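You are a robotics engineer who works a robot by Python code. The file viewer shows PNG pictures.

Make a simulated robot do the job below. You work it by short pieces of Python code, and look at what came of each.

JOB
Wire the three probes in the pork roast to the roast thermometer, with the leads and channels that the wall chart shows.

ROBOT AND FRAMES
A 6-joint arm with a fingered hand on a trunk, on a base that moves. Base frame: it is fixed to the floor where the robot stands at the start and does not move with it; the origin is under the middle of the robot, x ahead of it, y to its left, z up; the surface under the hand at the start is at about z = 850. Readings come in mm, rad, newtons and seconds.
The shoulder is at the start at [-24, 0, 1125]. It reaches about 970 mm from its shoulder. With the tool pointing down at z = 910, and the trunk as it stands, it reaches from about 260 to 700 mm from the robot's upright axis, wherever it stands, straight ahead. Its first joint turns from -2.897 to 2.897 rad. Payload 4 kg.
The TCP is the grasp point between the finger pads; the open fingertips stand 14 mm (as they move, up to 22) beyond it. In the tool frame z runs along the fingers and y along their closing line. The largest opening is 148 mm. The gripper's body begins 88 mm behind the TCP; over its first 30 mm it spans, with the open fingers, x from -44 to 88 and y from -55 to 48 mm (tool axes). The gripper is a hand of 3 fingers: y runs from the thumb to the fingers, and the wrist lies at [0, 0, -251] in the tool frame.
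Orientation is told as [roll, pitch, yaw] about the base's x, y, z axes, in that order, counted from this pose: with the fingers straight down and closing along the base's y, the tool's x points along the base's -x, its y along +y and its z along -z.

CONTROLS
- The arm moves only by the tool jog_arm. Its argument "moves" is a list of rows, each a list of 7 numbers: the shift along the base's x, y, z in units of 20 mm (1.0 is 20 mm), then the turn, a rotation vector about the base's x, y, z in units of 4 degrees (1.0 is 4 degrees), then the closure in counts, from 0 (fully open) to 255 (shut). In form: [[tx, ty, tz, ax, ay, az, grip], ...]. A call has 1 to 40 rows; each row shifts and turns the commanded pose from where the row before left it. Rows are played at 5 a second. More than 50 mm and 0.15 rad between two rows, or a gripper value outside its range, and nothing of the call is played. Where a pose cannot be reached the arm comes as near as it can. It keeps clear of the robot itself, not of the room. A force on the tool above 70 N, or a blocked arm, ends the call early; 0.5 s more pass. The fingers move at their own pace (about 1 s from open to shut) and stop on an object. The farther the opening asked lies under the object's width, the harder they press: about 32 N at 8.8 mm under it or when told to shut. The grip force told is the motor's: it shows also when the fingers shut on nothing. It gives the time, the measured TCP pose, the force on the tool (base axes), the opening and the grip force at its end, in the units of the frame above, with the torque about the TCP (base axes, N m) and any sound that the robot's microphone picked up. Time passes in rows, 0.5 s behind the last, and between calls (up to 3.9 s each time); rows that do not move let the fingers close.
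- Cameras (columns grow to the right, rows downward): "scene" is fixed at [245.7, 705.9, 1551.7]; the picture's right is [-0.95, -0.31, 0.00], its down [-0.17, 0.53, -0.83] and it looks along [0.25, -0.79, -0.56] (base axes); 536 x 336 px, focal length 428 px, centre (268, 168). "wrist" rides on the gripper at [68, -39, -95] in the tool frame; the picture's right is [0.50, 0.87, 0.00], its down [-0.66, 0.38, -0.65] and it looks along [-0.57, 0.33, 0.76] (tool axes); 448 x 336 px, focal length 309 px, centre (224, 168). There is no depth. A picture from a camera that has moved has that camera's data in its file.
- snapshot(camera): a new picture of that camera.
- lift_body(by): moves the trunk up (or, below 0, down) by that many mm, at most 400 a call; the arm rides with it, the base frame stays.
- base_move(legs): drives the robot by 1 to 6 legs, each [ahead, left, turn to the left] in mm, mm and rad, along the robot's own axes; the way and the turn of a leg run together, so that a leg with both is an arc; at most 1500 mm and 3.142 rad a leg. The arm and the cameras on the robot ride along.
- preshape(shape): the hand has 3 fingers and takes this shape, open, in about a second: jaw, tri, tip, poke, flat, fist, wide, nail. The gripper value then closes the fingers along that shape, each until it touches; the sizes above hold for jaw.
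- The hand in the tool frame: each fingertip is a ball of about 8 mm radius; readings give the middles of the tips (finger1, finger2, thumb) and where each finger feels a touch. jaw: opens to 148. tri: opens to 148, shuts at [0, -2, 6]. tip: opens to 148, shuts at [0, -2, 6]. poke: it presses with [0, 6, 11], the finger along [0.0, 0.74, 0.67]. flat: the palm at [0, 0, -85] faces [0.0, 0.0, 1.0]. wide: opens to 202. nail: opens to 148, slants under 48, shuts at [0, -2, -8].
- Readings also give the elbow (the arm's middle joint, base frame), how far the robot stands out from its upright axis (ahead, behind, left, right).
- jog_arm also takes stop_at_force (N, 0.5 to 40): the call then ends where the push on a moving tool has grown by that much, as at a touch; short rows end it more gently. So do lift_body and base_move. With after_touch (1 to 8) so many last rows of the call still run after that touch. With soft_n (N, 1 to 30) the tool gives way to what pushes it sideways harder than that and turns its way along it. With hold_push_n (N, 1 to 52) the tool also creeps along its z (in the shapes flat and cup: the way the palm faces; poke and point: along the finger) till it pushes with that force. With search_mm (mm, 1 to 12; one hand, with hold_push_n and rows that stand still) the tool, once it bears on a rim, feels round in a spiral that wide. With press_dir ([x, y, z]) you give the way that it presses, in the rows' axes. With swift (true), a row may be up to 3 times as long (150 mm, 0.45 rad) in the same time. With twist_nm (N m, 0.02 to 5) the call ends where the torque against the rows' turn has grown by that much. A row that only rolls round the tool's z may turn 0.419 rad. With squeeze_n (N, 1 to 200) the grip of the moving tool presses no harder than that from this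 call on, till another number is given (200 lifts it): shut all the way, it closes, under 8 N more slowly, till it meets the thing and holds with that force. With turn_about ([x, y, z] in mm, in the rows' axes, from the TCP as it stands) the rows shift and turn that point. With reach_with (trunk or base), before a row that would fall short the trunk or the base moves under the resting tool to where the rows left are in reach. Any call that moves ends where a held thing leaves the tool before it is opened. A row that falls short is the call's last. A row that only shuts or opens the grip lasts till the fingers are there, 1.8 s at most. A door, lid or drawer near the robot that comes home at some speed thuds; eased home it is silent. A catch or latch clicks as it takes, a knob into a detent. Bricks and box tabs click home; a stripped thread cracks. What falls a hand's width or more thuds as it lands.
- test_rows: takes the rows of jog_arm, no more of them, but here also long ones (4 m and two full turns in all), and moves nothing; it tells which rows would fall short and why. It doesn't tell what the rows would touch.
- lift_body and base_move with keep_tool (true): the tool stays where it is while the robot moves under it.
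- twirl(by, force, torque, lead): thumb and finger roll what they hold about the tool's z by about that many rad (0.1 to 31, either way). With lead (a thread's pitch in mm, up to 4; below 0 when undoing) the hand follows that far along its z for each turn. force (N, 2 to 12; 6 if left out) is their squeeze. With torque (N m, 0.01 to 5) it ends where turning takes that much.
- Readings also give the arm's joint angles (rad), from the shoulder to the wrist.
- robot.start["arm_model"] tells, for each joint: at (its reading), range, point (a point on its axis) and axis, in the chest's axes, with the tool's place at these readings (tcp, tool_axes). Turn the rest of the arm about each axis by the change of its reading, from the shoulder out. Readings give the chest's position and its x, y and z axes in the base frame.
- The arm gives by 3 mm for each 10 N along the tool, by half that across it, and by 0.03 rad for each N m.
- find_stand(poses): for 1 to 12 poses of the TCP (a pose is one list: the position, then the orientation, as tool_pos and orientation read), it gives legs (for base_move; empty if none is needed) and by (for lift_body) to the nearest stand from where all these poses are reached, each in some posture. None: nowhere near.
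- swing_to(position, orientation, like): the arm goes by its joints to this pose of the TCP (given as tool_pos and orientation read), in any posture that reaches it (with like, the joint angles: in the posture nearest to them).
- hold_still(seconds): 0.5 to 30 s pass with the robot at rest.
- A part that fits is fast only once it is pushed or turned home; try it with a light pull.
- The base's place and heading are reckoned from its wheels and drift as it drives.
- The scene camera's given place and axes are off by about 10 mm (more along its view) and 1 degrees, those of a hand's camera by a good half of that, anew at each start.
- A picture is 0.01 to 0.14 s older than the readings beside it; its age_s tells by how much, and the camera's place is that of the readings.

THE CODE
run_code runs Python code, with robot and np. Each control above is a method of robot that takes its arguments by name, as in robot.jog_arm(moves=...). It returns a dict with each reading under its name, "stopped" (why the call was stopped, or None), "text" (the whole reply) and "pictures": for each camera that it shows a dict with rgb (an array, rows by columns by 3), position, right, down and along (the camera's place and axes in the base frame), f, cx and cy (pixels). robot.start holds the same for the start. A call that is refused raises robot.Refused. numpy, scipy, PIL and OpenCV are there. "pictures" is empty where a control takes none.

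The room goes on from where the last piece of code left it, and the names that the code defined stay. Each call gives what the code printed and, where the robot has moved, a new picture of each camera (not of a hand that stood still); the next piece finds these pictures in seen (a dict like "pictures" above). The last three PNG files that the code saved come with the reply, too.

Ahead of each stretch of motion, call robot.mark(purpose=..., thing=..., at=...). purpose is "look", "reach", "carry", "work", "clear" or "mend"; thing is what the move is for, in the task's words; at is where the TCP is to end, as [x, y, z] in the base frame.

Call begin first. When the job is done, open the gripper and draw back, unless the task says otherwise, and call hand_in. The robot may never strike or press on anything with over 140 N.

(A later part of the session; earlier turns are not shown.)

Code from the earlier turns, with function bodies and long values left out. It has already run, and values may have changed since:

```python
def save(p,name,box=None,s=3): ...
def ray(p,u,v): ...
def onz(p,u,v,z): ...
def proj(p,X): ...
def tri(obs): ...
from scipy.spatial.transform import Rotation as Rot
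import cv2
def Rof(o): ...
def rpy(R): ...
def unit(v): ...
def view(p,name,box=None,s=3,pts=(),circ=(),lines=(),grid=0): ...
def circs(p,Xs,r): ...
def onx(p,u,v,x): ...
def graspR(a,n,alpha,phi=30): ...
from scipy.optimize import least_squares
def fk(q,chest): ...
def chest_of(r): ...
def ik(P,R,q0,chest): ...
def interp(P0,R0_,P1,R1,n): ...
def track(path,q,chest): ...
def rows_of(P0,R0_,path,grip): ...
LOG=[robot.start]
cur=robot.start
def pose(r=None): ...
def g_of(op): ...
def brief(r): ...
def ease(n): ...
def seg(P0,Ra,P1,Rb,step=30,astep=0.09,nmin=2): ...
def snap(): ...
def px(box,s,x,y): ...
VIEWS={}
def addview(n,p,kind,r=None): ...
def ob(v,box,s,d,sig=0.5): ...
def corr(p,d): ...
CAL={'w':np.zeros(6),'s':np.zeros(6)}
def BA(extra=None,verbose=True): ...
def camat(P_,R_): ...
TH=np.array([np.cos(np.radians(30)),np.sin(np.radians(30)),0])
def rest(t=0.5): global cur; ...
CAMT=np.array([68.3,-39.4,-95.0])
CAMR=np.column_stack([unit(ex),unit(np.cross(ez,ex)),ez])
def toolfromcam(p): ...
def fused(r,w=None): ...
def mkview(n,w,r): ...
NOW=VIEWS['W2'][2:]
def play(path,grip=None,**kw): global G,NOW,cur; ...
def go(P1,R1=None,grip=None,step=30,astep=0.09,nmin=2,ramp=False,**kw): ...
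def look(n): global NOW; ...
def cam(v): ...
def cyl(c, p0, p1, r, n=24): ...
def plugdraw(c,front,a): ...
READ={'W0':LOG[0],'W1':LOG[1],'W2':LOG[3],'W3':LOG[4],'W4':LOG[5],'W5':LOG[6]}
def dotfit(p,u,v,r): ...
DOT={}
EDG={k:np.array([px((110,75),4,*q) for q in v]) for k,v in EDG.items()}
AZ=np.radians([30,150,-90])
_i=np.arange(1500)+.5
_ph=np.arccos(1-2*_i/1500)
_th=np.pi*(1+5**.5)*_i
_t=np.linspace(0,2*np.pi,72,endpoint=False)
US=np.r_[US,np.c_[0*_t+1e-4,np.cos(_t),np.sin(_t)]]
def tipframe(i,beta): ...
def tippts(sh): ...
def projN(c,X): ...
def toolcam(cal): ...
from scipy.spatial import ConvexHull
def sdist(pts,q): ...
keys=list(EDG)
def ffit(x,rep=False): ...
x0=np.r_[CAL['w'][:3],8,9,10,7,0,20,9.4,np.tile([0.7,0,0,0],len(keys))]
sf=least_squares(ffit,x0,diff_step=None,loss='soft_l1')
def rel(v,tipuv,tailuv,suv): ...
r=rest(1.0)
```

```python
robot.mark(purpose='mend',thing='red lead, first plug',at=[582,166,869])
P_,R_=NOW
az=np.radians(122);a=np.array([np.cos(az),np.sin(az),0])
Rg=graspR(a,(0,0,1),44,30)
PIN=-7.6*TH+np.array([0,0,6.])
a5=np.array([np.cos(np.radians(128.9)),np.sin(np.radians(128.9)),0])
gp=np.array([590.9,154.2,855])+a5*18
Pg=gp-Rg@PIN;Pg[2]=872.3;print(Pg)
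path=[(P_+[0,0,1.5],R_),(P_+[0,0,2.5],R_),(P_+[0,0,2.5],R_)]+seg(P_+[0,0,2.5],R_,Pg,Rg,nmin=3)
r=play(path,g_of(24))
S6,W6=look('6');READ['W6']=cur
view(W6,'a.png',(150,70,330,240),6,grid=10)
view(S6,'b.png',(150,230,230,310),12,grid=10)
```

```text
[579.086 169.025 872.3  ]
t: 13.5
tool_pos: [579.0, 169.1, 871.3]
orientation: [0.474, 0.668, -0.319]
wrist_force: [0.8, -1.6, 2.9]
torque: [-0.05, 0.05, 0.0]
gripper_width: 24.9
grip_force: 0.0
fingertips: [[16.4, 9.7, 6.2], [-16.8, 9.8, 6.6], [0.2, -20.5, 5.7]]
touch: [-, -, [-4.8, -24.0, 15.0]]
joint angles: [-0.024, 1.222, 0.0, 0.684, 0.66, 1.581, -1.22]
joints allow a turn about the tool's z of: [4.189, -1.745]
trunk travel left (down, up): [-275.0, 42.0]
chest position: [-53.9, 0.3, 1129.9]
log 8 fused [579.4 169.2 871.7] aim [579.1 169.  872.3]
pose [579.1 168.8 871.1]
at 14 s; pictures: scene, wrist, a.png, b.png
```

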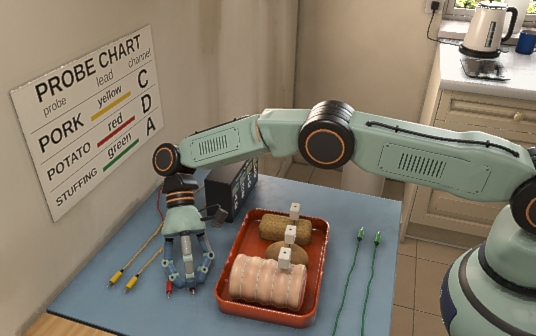

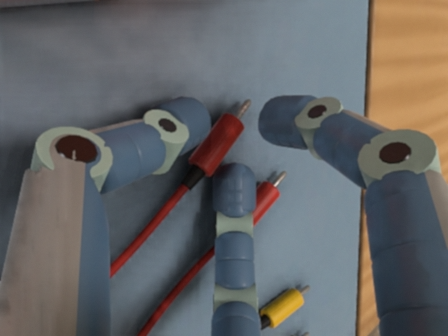

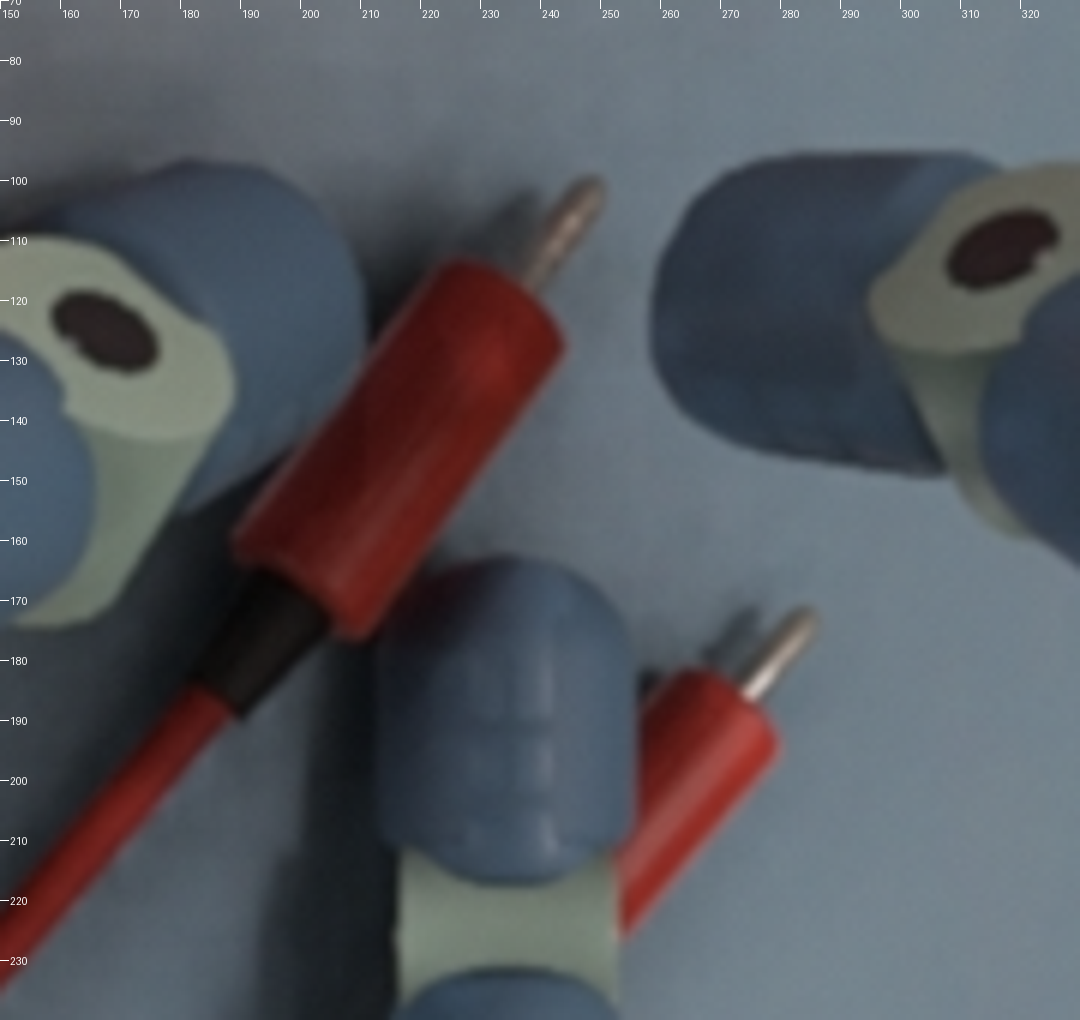

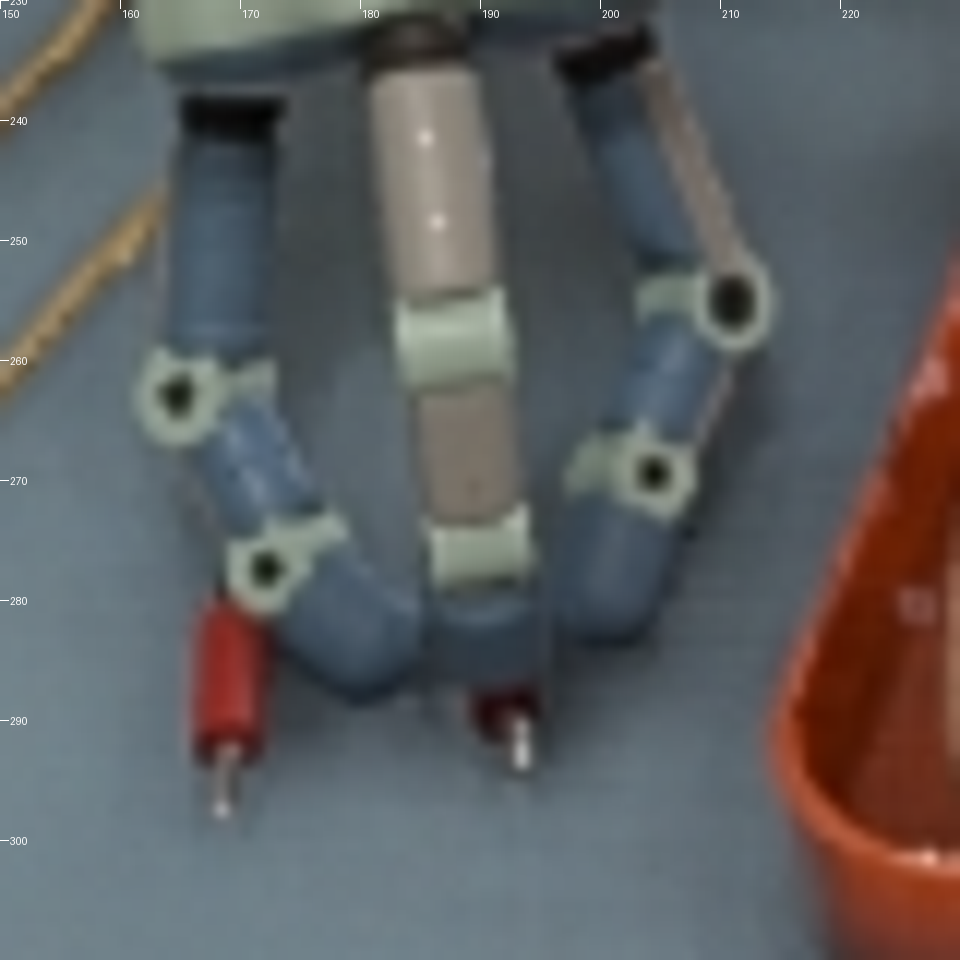

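```python
rel('6',px((150,70),6,592,182),px((150,70),6,215,702),px((150,230),12,523,762))
view(W6,'a.png',(140,85,225,180),12,grid=10)
view(cam('W0'),'b.png',(200,225,265,300),12,grid=10)
view(cam('W0'),'c.png',(0,0,90,110),10,grid=10)
```

```text
6 tip [560.665 193.357 854.945] [array([0.8, 1.8]), array([0.4, 0.1])] tip on z [559.756 192.908 855.   ] tail on z [590.641 152.892 855.   ] len 50.54922222939275
az 127.6616818571385
  middle 0 [37.3 -2.5 25.4]
  middle 1 [ 16.  -17.2   4.6]
  middle 2 [18.4 17.4  4.8]
  touch [20.8 17.7 -6. ]
at 14 s; pictures: a.png, b.png, c.png
```

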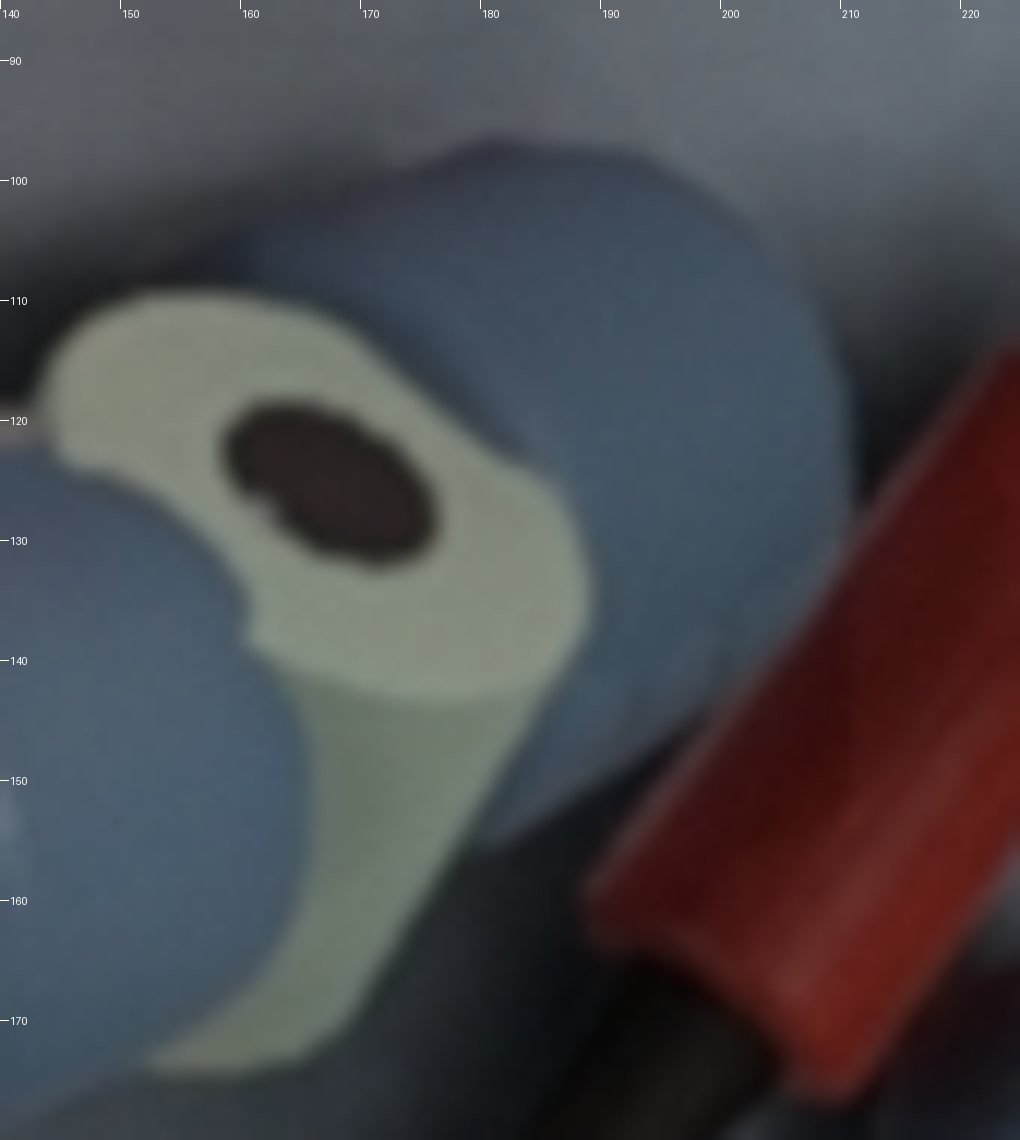

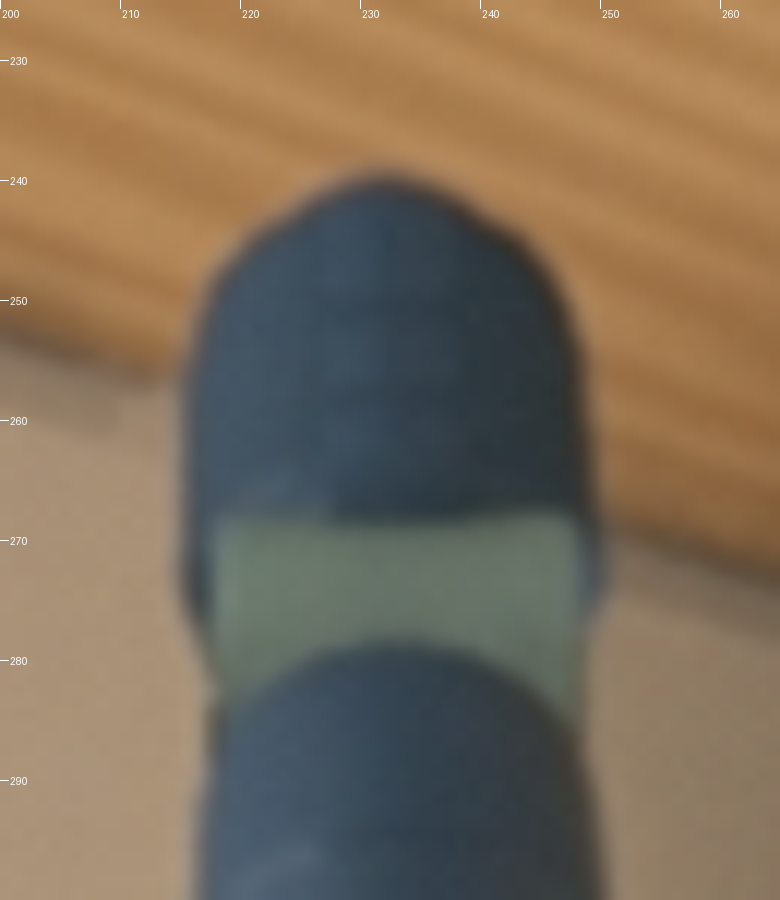

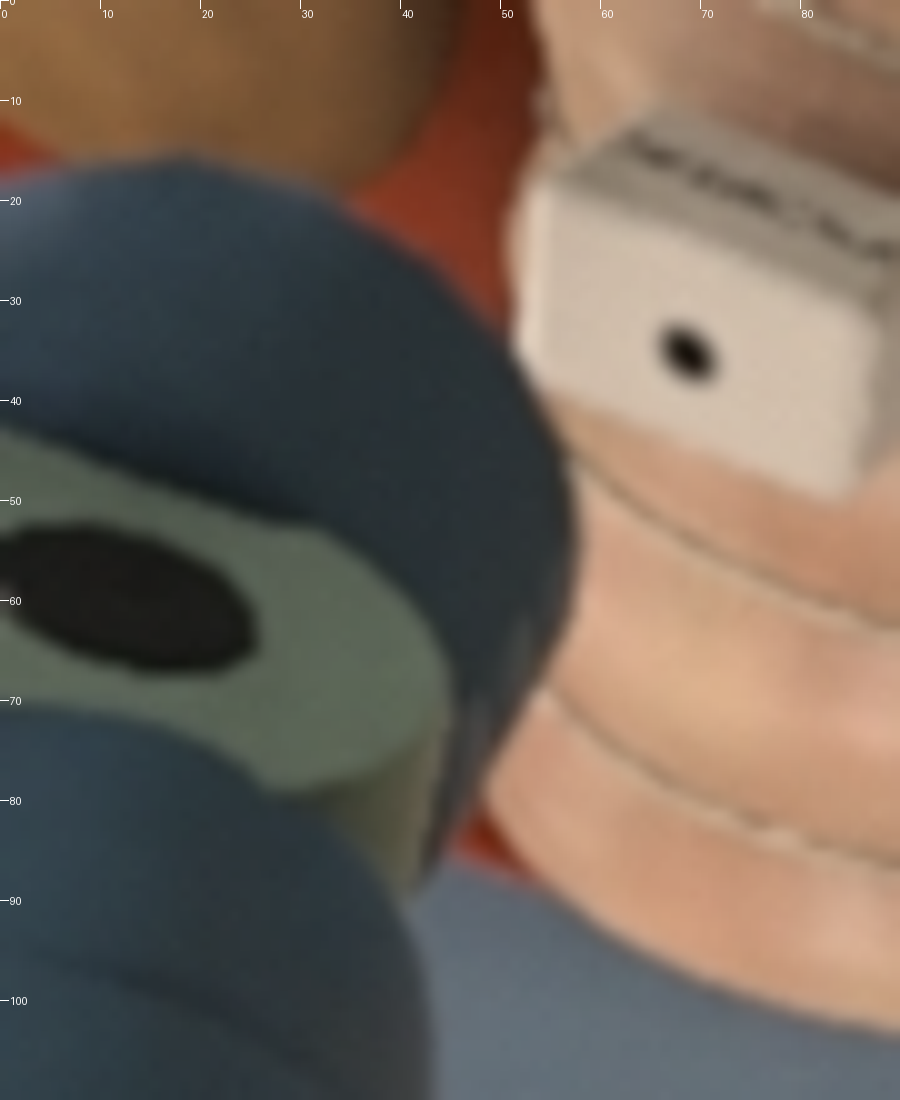

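```python
P_,R_=NOW
az=np.radians(125);a=np.array([np.cos(az),np.sin(az),0]);right=np.cross(a,[0,0,1])
n=np.array([0,0,1.])*np.cos(np.radians(2.5))+right*np.sin(np.radians(2.5))
Rg=graspR(a,n,44,30)
c0=P_+R_@PIN
Pn=c0-a*1.0-Rg@PIN+[0,0,1.3-0.75]
print(Pn-P_)
path=[((P_+Pn)/2+[0,0,0.6],Rot.from_matrix([R_,Rg]).mean().as_matrix()),(Pn+[0,0,0.3],Rg),(Pn-[0,0,0.4],Rg),(Pn-[0,0,1.1],Rg),(Pn-[0,0,1.6],Rg)]+[(Pn-[0,0,1.6],Rg)]*4
r=play(path,[g_of(24),g_of(21),g_of(18),g_of(15),g_of(11)]+[g_of(11)]*4)
S7,W7=look('7');READ['W7']=cur
view(W7,'a.png',(150,70,330,240),6,grid=10)
view(S7,'b.png',(150,230,230,310),12,grid=10)
```

```text
[ 0.911 -0.641  0.546]
t: 16.4
tool_pos: [580.1, 168.1, 870.6]
orientation: [0.44, 0.7, -0.292]
wrist_force: [-0.1, -0.4, 2.0]
mean force: [0.24, -0.23, 2.49]
torque: [-0.03, 0.02, 0.01]
gripper_width: 13.2
grip_force: 7.5
fingertips: [[4.8, 2.9, 2.1], [-6.7, 7.4, 3.1], [0.2, -10.6, 4.4]]
touch: [-, -, [-2.8, -5.3, 6.1]]
joint angles: [-0.035, 1.34, 0.0, 0.44, 0.635, 1.731, -1.143]
joints allow a turn about the tool's z of: [4.014, -1.745]
trunk travel left (down, up): [-275.0, 42.0]
chest position: [-54.0, 0.3, 1129.9]
log 9 fused [580.3 168.8 870.9] aim [580.  168.2 870. ]
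pose [580.5 169.  870.5]
at 16 s; pictures: scene, wrist, a.png, b.png
```

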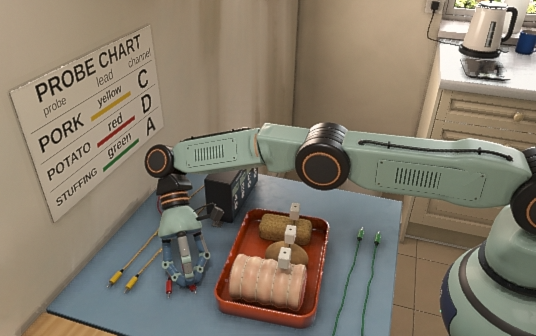

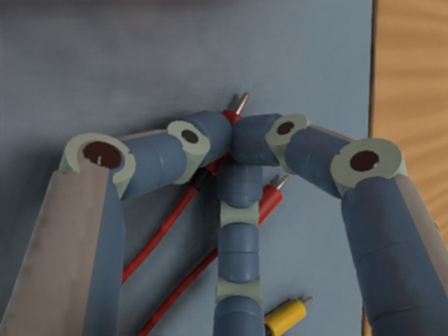

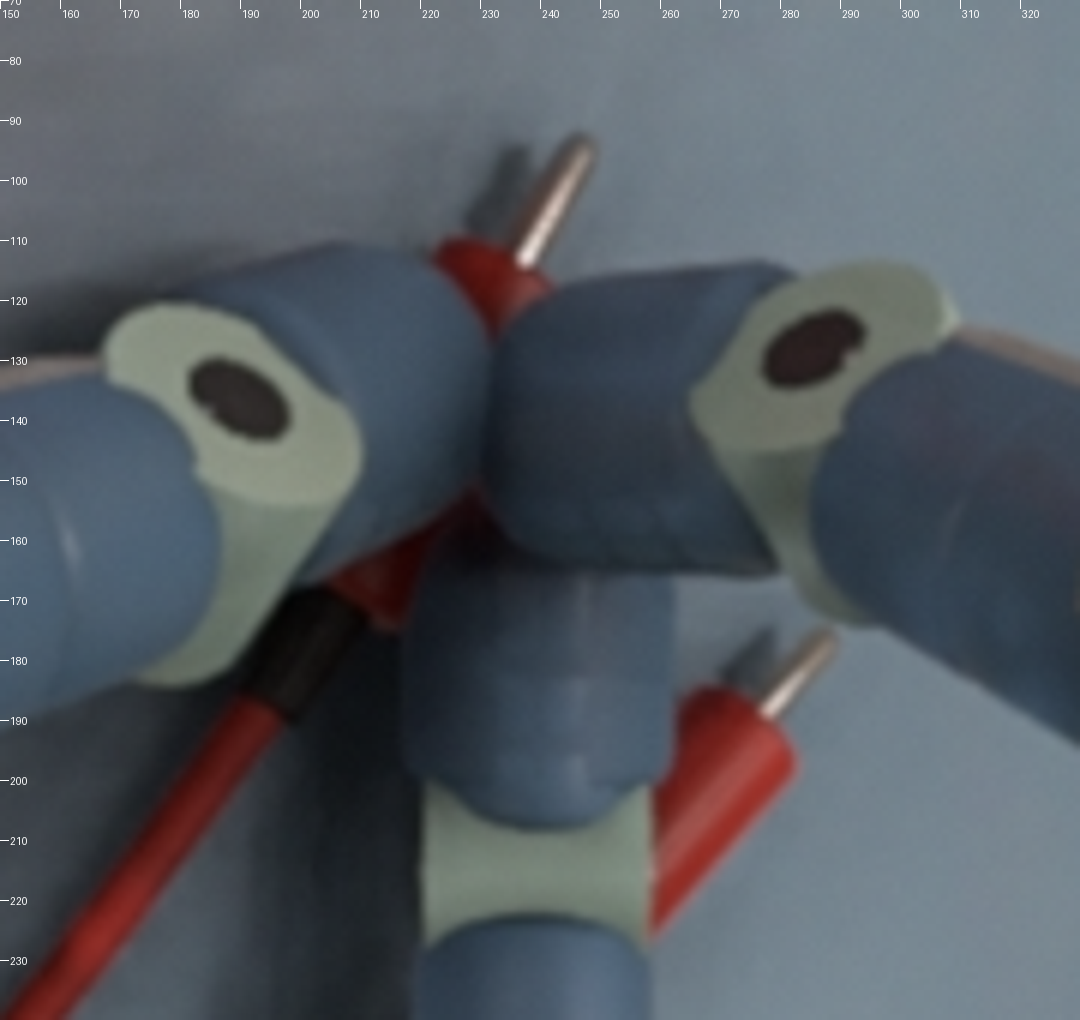

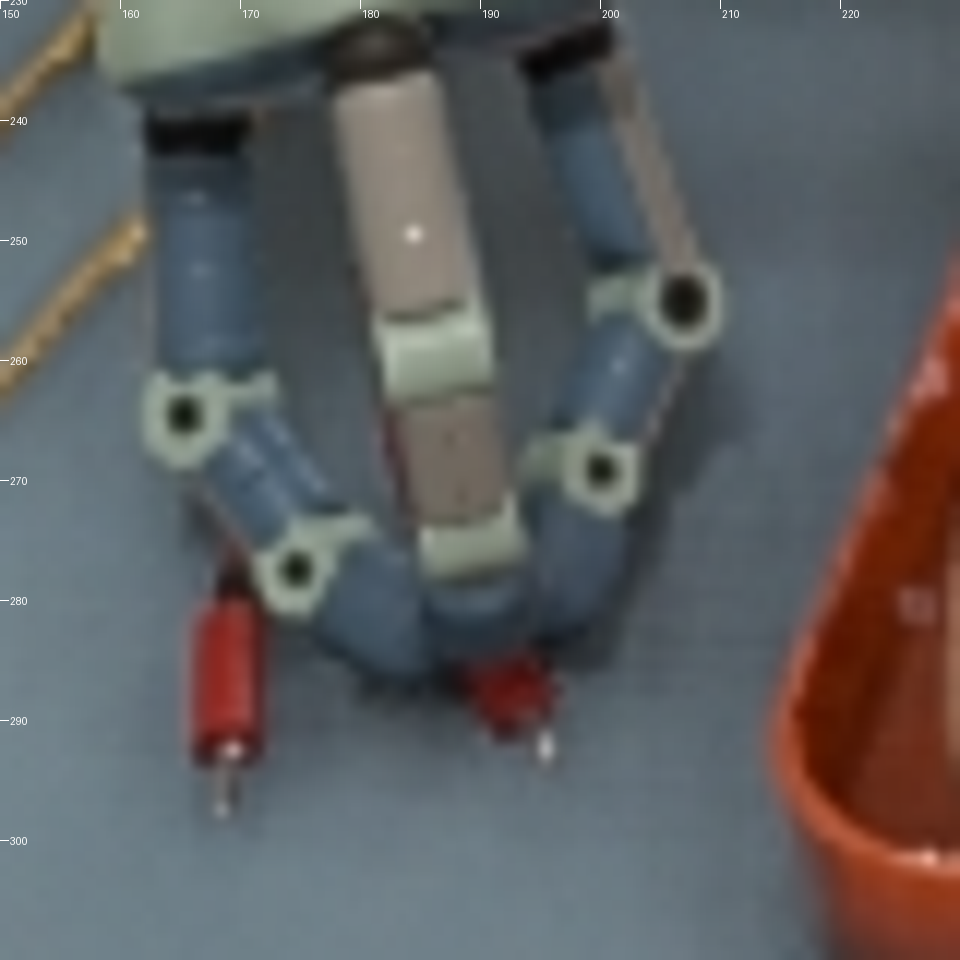

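```python
rel('7',px((150,70),6,583,140),px((150,70),6,270,705),px((150,230),12,547,755))
S=cam('S1')
view(S,'a.png',(200,190,345,336),8,grid=10)
view(cam('S7'),'b.png',(215,135,345,250),9,grid=10)
for n,u,v in [('bl',207.3,217.5),('bf',232.3,222.7),('far',258,180)]: print(n,onz(S,u,v,849.5))
for n,a in [('top near',(170+365/6,130+332/6)),('top far',(170+525/6,130+90/6)),('A',(170+395/6,130+455/6)),('B',(170+435/6,130+388/6)),('C',(170+472/6,130+328/6)),('D',(170+507/6,130+268/6))]:
    print(n,onx(S,*a,571))
```

```text
7 tip [557.085 191.116 855.591] [array([1. , 2.1]), array([0.5, 0.1])] tip on z [556.121 191.158 855.   ] tail on z [593.378 157.488 855.   ] len 50.21717355709621
az 137.89546416441848
  middle 0 [22.5 -1.4 18.1]
  middle 1 [15.9 -9.5 11.5]
  middle 2 [19.1  9.4  9.2]
  touch [18.9  3.3  7.8]
bl [636.975 -35.844 849.5  ]
bf [570.668 -37.584 849.5  ]
far [ 569.885 -228.815  849.5  ]
top near [571.    -40.043 961.457]
top far [ 571.    -228.785  963.706]
A [571.    -64.795 881.69 ]
B [ 571.    -111.163  882.698]
C [ 571.    -156.928  882.652]
D [ 571.    -203.144  884.371]
at 16 s; pictures: a.png, b.png
```

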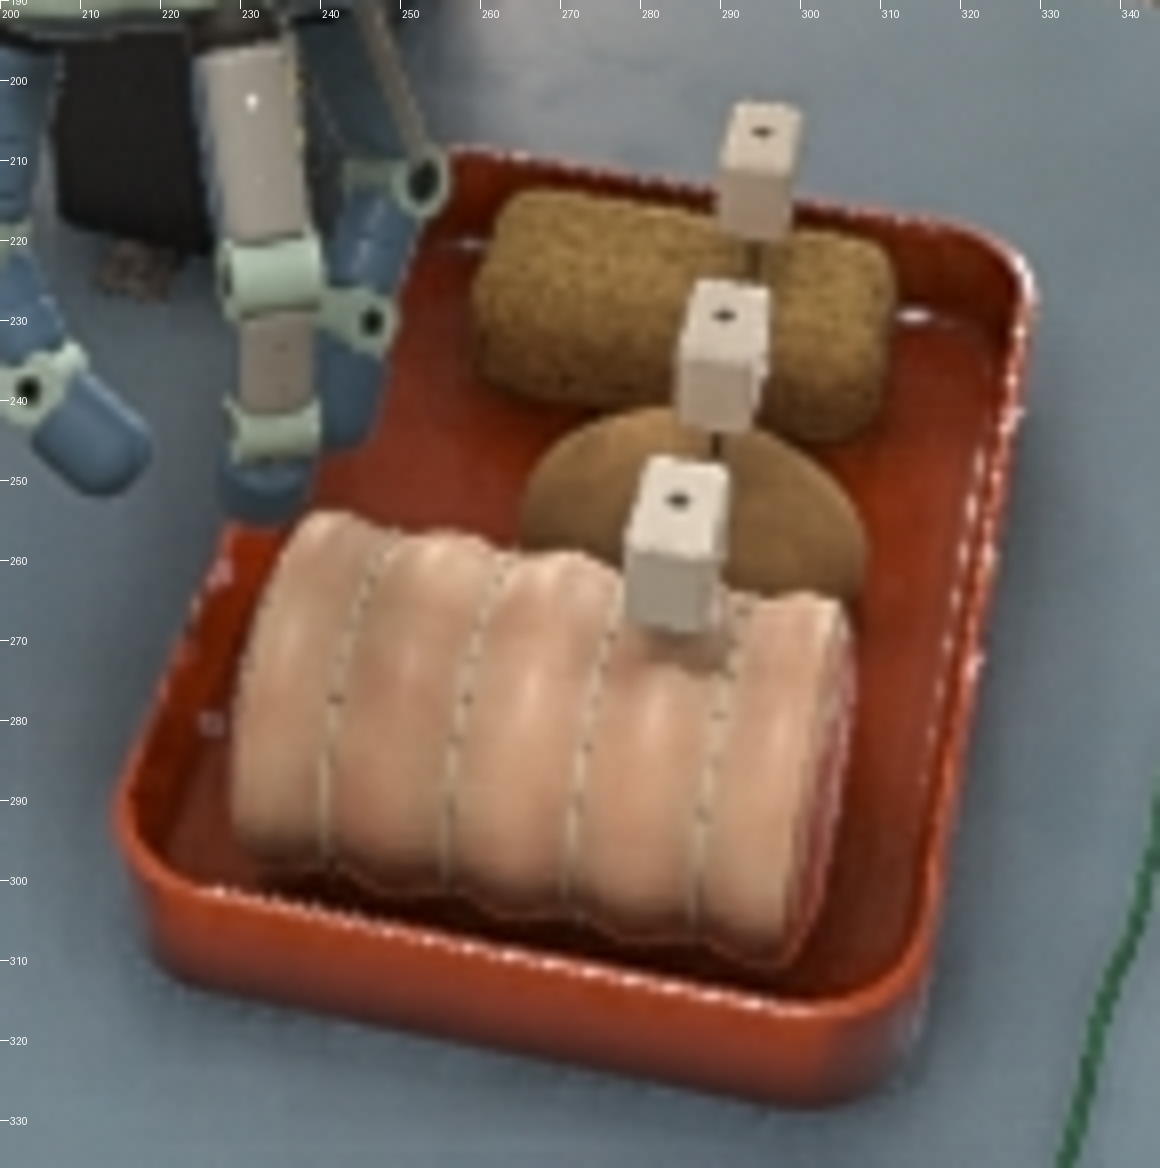

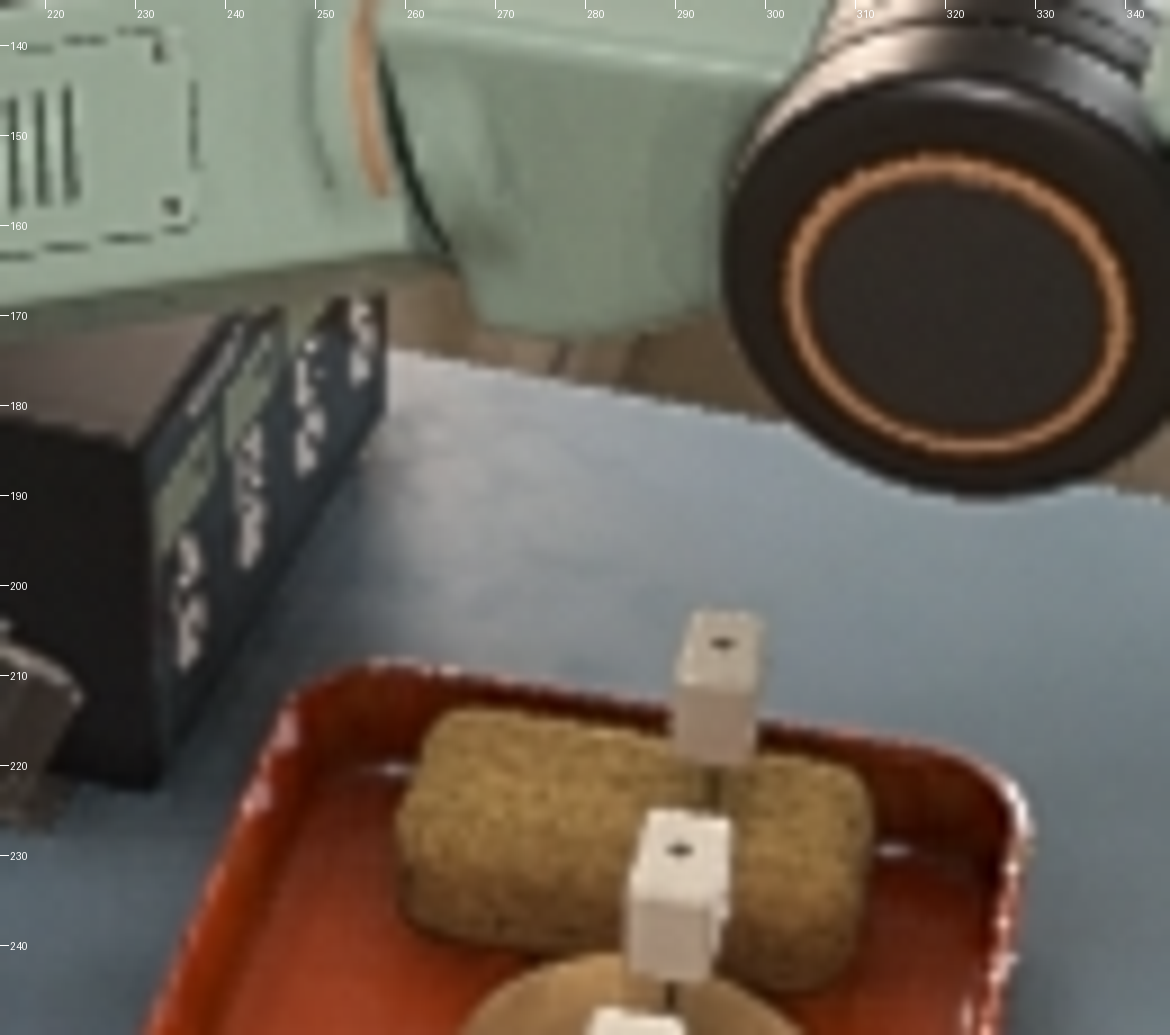

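```python
S=cam('S1')
for z in (880,890):
    print(z,[onz(S,u,v,z).round(0) for u,v in [(247,213),(257,208.3),(320,218.5),(329,227),(315.5,308),(304,315.5),(225,301),(214.5,290)]])
print([onz(S,u,v,849.5).round(0) for u,v in [(300,328),(224,312.5)]])
P_,R_=NOW
az=np.radians(136);a=np.array([np.cos(az),np.sin(az),0])
Rg=graspR(a,(0,0,1),60,30)
Pn=np.array([578,170,912.])
print([ (q.round(2),round(e,1)) for q,e in track(interp(P_,R_,Pn,Rg,3),cur['joint angles'],chest_of(cur))])
path=[(P_+[0,0,2],R_),(P_+[0,0,5],R_)]+seg(P_+[0,0,5],R_,Pn,Rg,step=15)
print(robot.test_rows(moves=rows_of(P_,R_,path,200))['text'])
r=play(path,g_of(30))
cur=robot.preshape(shape='nail');LOG.append(cur);brief(cur);G=0;NOW=fused(cur)
```

```text
880 [array([536., -50., 880.]), array([519., -74., 880.]), array([364., -86., 880.]), array([338., -63., 880.]), array([317., 170., 880.]), array([334., 193., 880.]), array([485., 209., 880.]), array([515., 191., 880.])]
890 [array([532., -39., 890.]), array([515., -63., 890.]), array([362., -75., 890.]), array([336., -52., 890.]), array([316., 178., 890.]), array([333., 201., 890.]), array([482., 216., 890.]), array([511., 198., 890.])]
[array([338., 200., 849.]), array([488., 212., 849.])]
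[(array([-0.06,  1.24,  0.  ,  0.57,  0.55,  1.66, -1.21]), np.float64(0.0)), (array([-0.09,  1.15,  0.  ,  0.67,  0.47,  1.6 , -1.25]), np.float64(0.0)), (array([-0.12,  1.07,  0.  ,  0.76,  0.38,  1.53, -1.29]), np.float64(0.0))]
every row is in reach
fingertips at the last pose, as now bent (base frame): [[573.0, 174.0, 913.0], [585.0, 176.0, 908.0], [573.0, 162.0, 905.0]]
t: 18.3
tool_pos: [577.6, 170.3, 910.9]
orientation: [0.282, 0.445, -0.178]
wrist_force: [1.2, 0.4, -0.2]
torque: [-0.02, 0.0, -0.01]
gripper_width: 28.4
grip_force: 0.1
fingertips: [[20.4, 11.1, 6.4], [-19.6, 11.0, 5.7], [-0.5, -23.9, 6.3]]
joint angles: [-0.119, 1.072, 0.0, 0.757, 0.384, 1.529, -1.293]
joints allow a turn about the tool's z of: [4.189, -1.571]
trunk travel left (down, up): [-275.0, 42.0]
chest position: [-53.8, 0.3, 1129.9]
log 10 fused [578.2 170.  911.1] aim [578. 170. 912.]
t: 19.2
tool_pos: [577.4, 170.5, 910.9]
orientation: [0.282, 0.445, -0.178]
wrist_force: [-0.6, -1.1, 0.1]
torque: [-0.04, 0.01, 0.03]
gripper_width: 140.8
grip_force: 0.1
fingertips: [[69.9, 39.8, 7.5], [-69.9, 40.4, 6.7], [-0.9, -81.6, 6.2]]
joint angles: [-0.119, 1.072, 0.0, 0.757, 0.384, 1.529, -1.292]
trunk travel left (down, up): [-275.0, 42.0]
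chest position: [-53.9, 0.4, 1129.9]
at 19 s; pictures: scene, wrist
```

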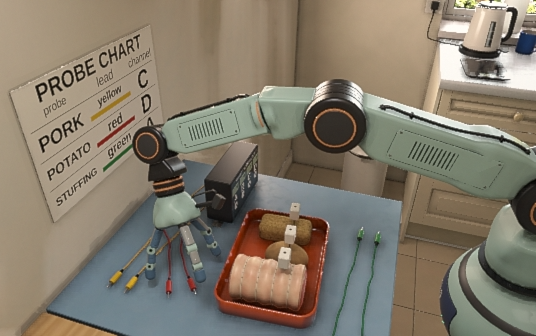

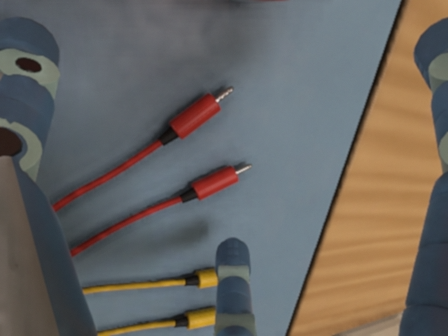

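```python
S8,W8=look('8');READ['W8']=cur
view(W8,'a.png',(140,70,270,220),8,grid=10)
P_,R_=NOW
path=seg(P_,R_,np.array([578,171,885.]),Rg,nmin=6)
r=play(path+[path[-1]]*2,[g_of(26)]*(len(path)+2))
S9,W9=look('9');READ['W9']=cur
view(W9,'b.png',(100,60,380,280),4,grid=10)
view(S9,'c.png',(140,210,240,310),10,grid=10)
```

```text
pose [578.1 169.7 910.9]
t: 21.3
tool_pos: [578.3, 173.0, 884.9]
orientation: [0.278, 0.453, -0.181]
wrist_force: [0.2, 0.2, 0.6]
mean force: [0.04, -0.07, -0.3]
torque: [0.03, 0.03, -0.01]
gripper_width: 39.5
grip_force: 0.1
fingertips: [[18.2, 11.4, -7.8], [-18.9, 10.1, -7.7], [0.0, -26.6, -8.7]]
joint angles: [-0.122, 1.122, 0.0, 0.731, 0.382, 1.513, -1.293]
joints allow a turn about the tool's z of: [4.189, -1.571]
trunk travel left (down, up): [-275.0, 42.0]
chest position: [-53.8, 0.4, 1129.9]
log 12 fused [578.6 172.3 885.2] aim [578. 171. 885.]
pose [578.5 172.1 884.6]
at 21 s; pictures: scene, wrist, a.png, b.png, c.png
```

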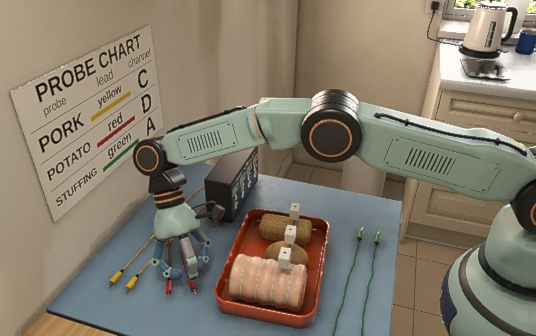

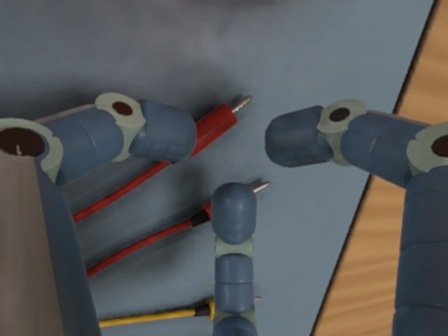

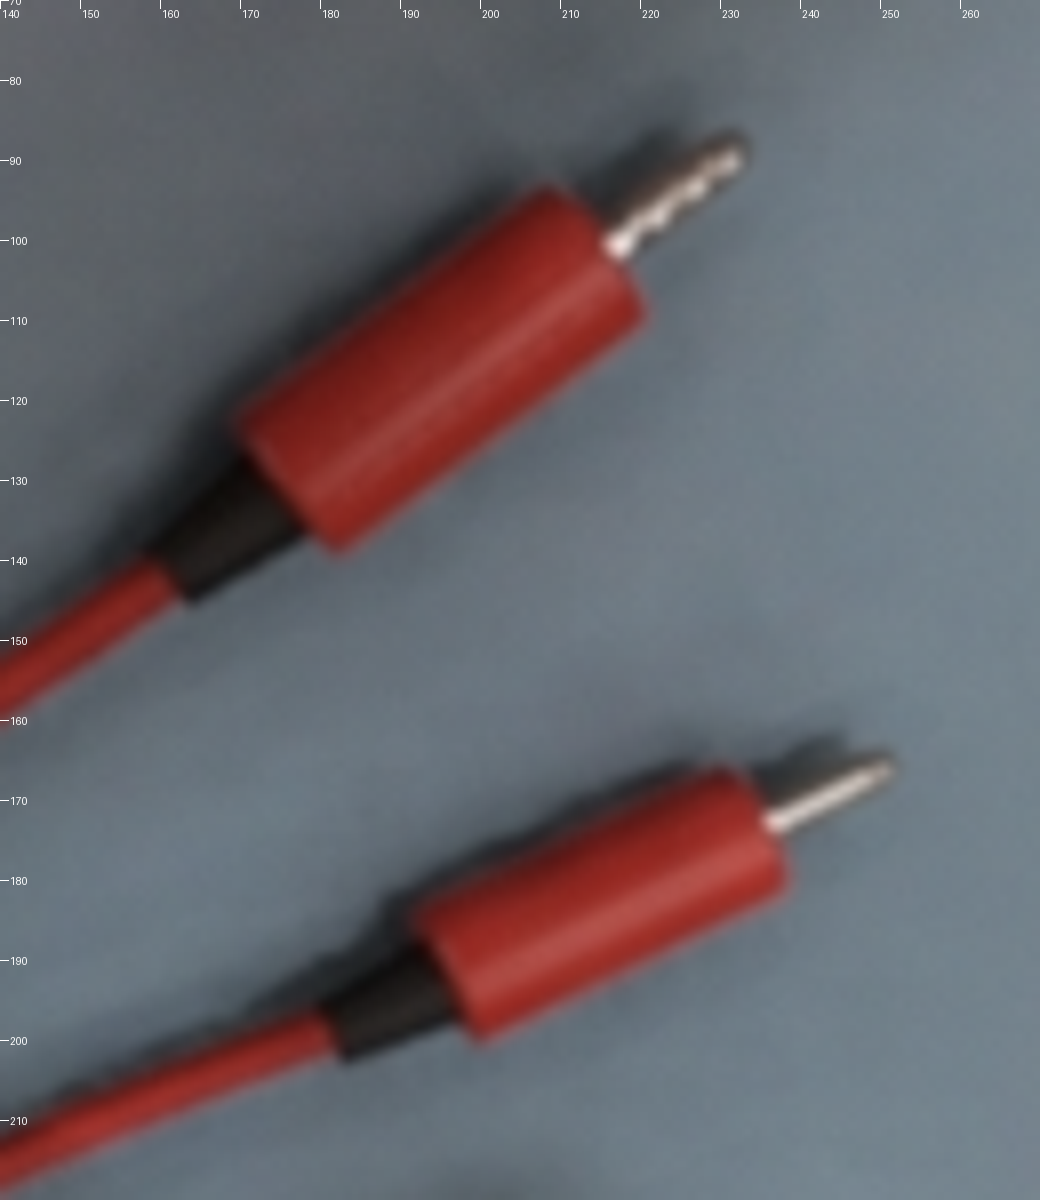

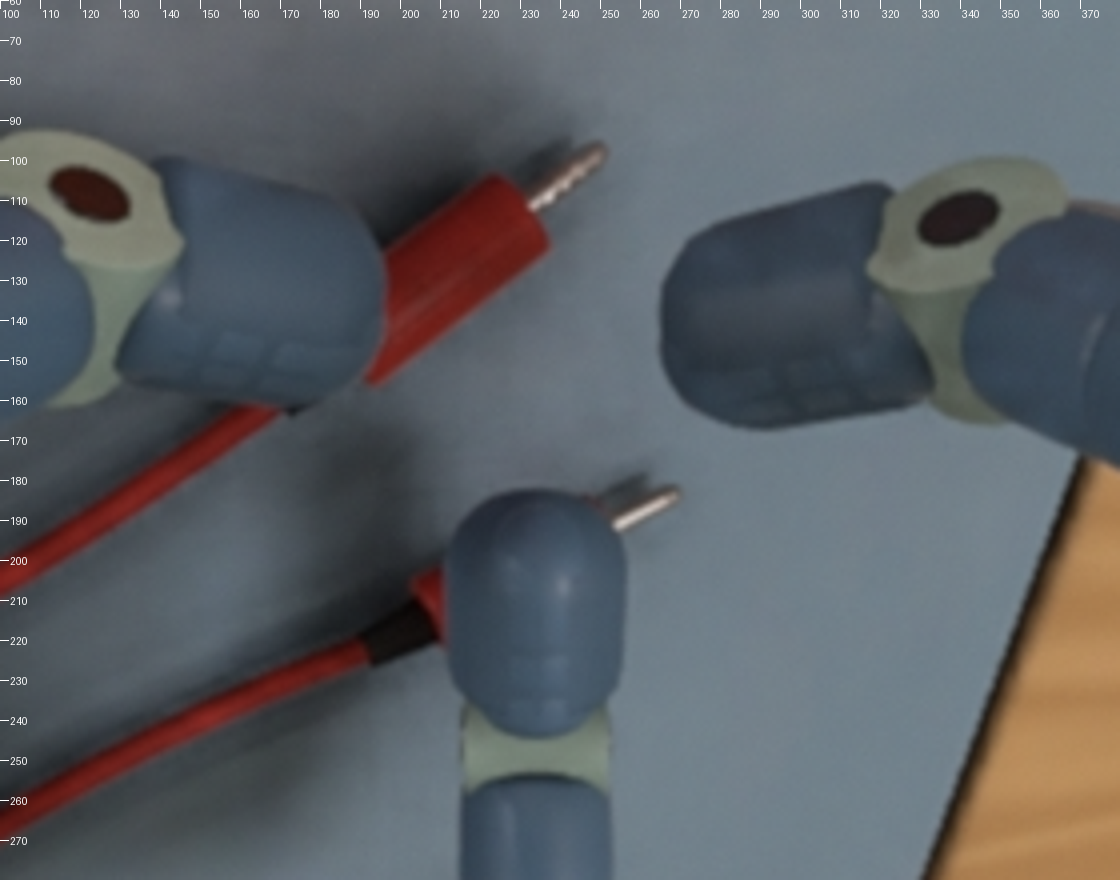

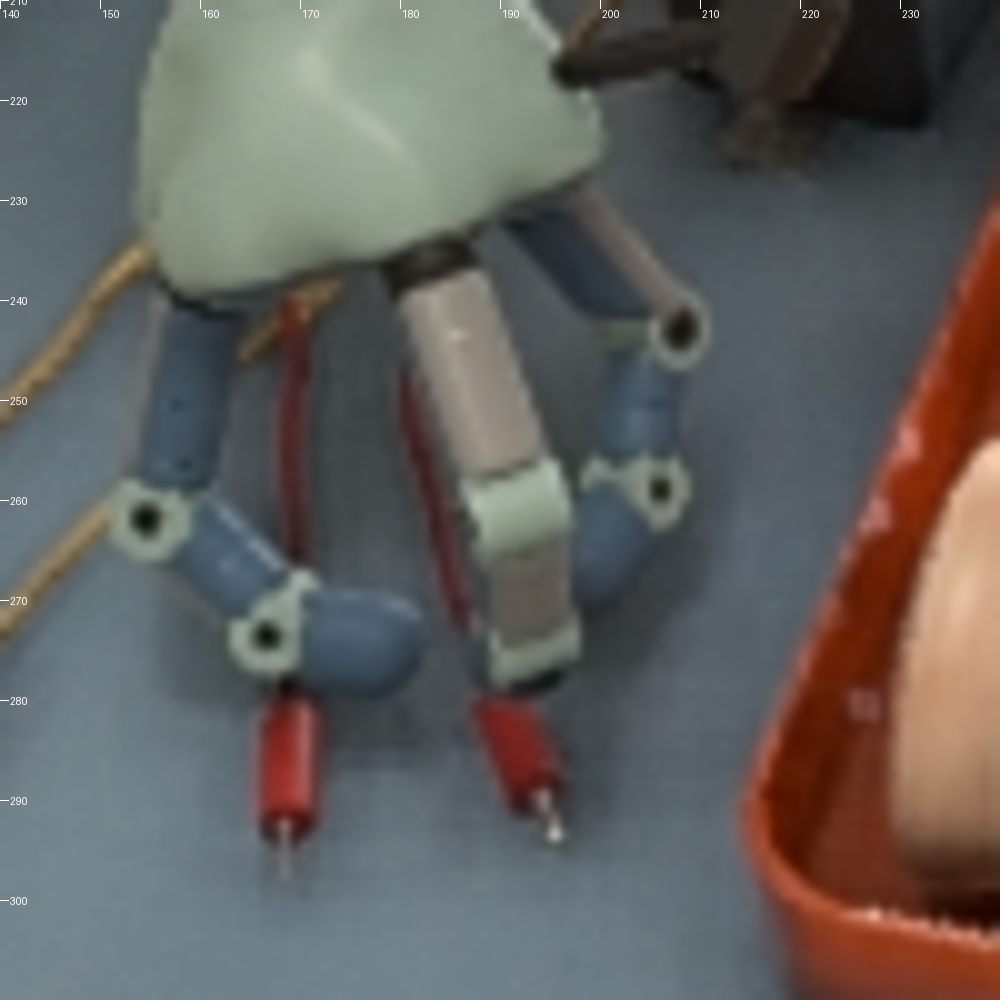

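```python
r=rest(0.5);brief(r)
S9,W9=look('9');READ['W9']=cur
view(W9,'b.png',(100,60,380,280),4,grid=10,circ=circs(W9,[NOW[0]+NOW[1]@np.array(t) for t in cur['fingertips']],8))
view(W9,'a.png',(110,85,210,175),11,grid=10)
view(W9,'c.png',(255,85,355,175),11,grid=10)
```

```text
t: 21.9
tool_pos: [578.2, 173.0, 885.0]
orientation: [0.278, 0.453, -0.181]
wrist_force: [0.2, -0.4, 0.3]
mean force: [0.2, 0.43, 0.02]
torque: [0.01, -0.01, 0.0]
gripper_width: 26.1
grip_force: 0.0
fingertips: [[18.1, 10.1, -9.2], [-17.5, 10.2, -9.2], [-0.8, -21.2, -8.5]]
joint angles: [-0.122, 1.122, 0.0, 0.731, 0.382, 1.513, -1.293]
trunk travel left (down, up): [-275.0, 42.0]
chest position: [-53.9, 0.4, 1129.9]
pose [578.4 172.1 884.7]
at 22 s; pictures: scene, wrist, b.png, a.png, c.png
```

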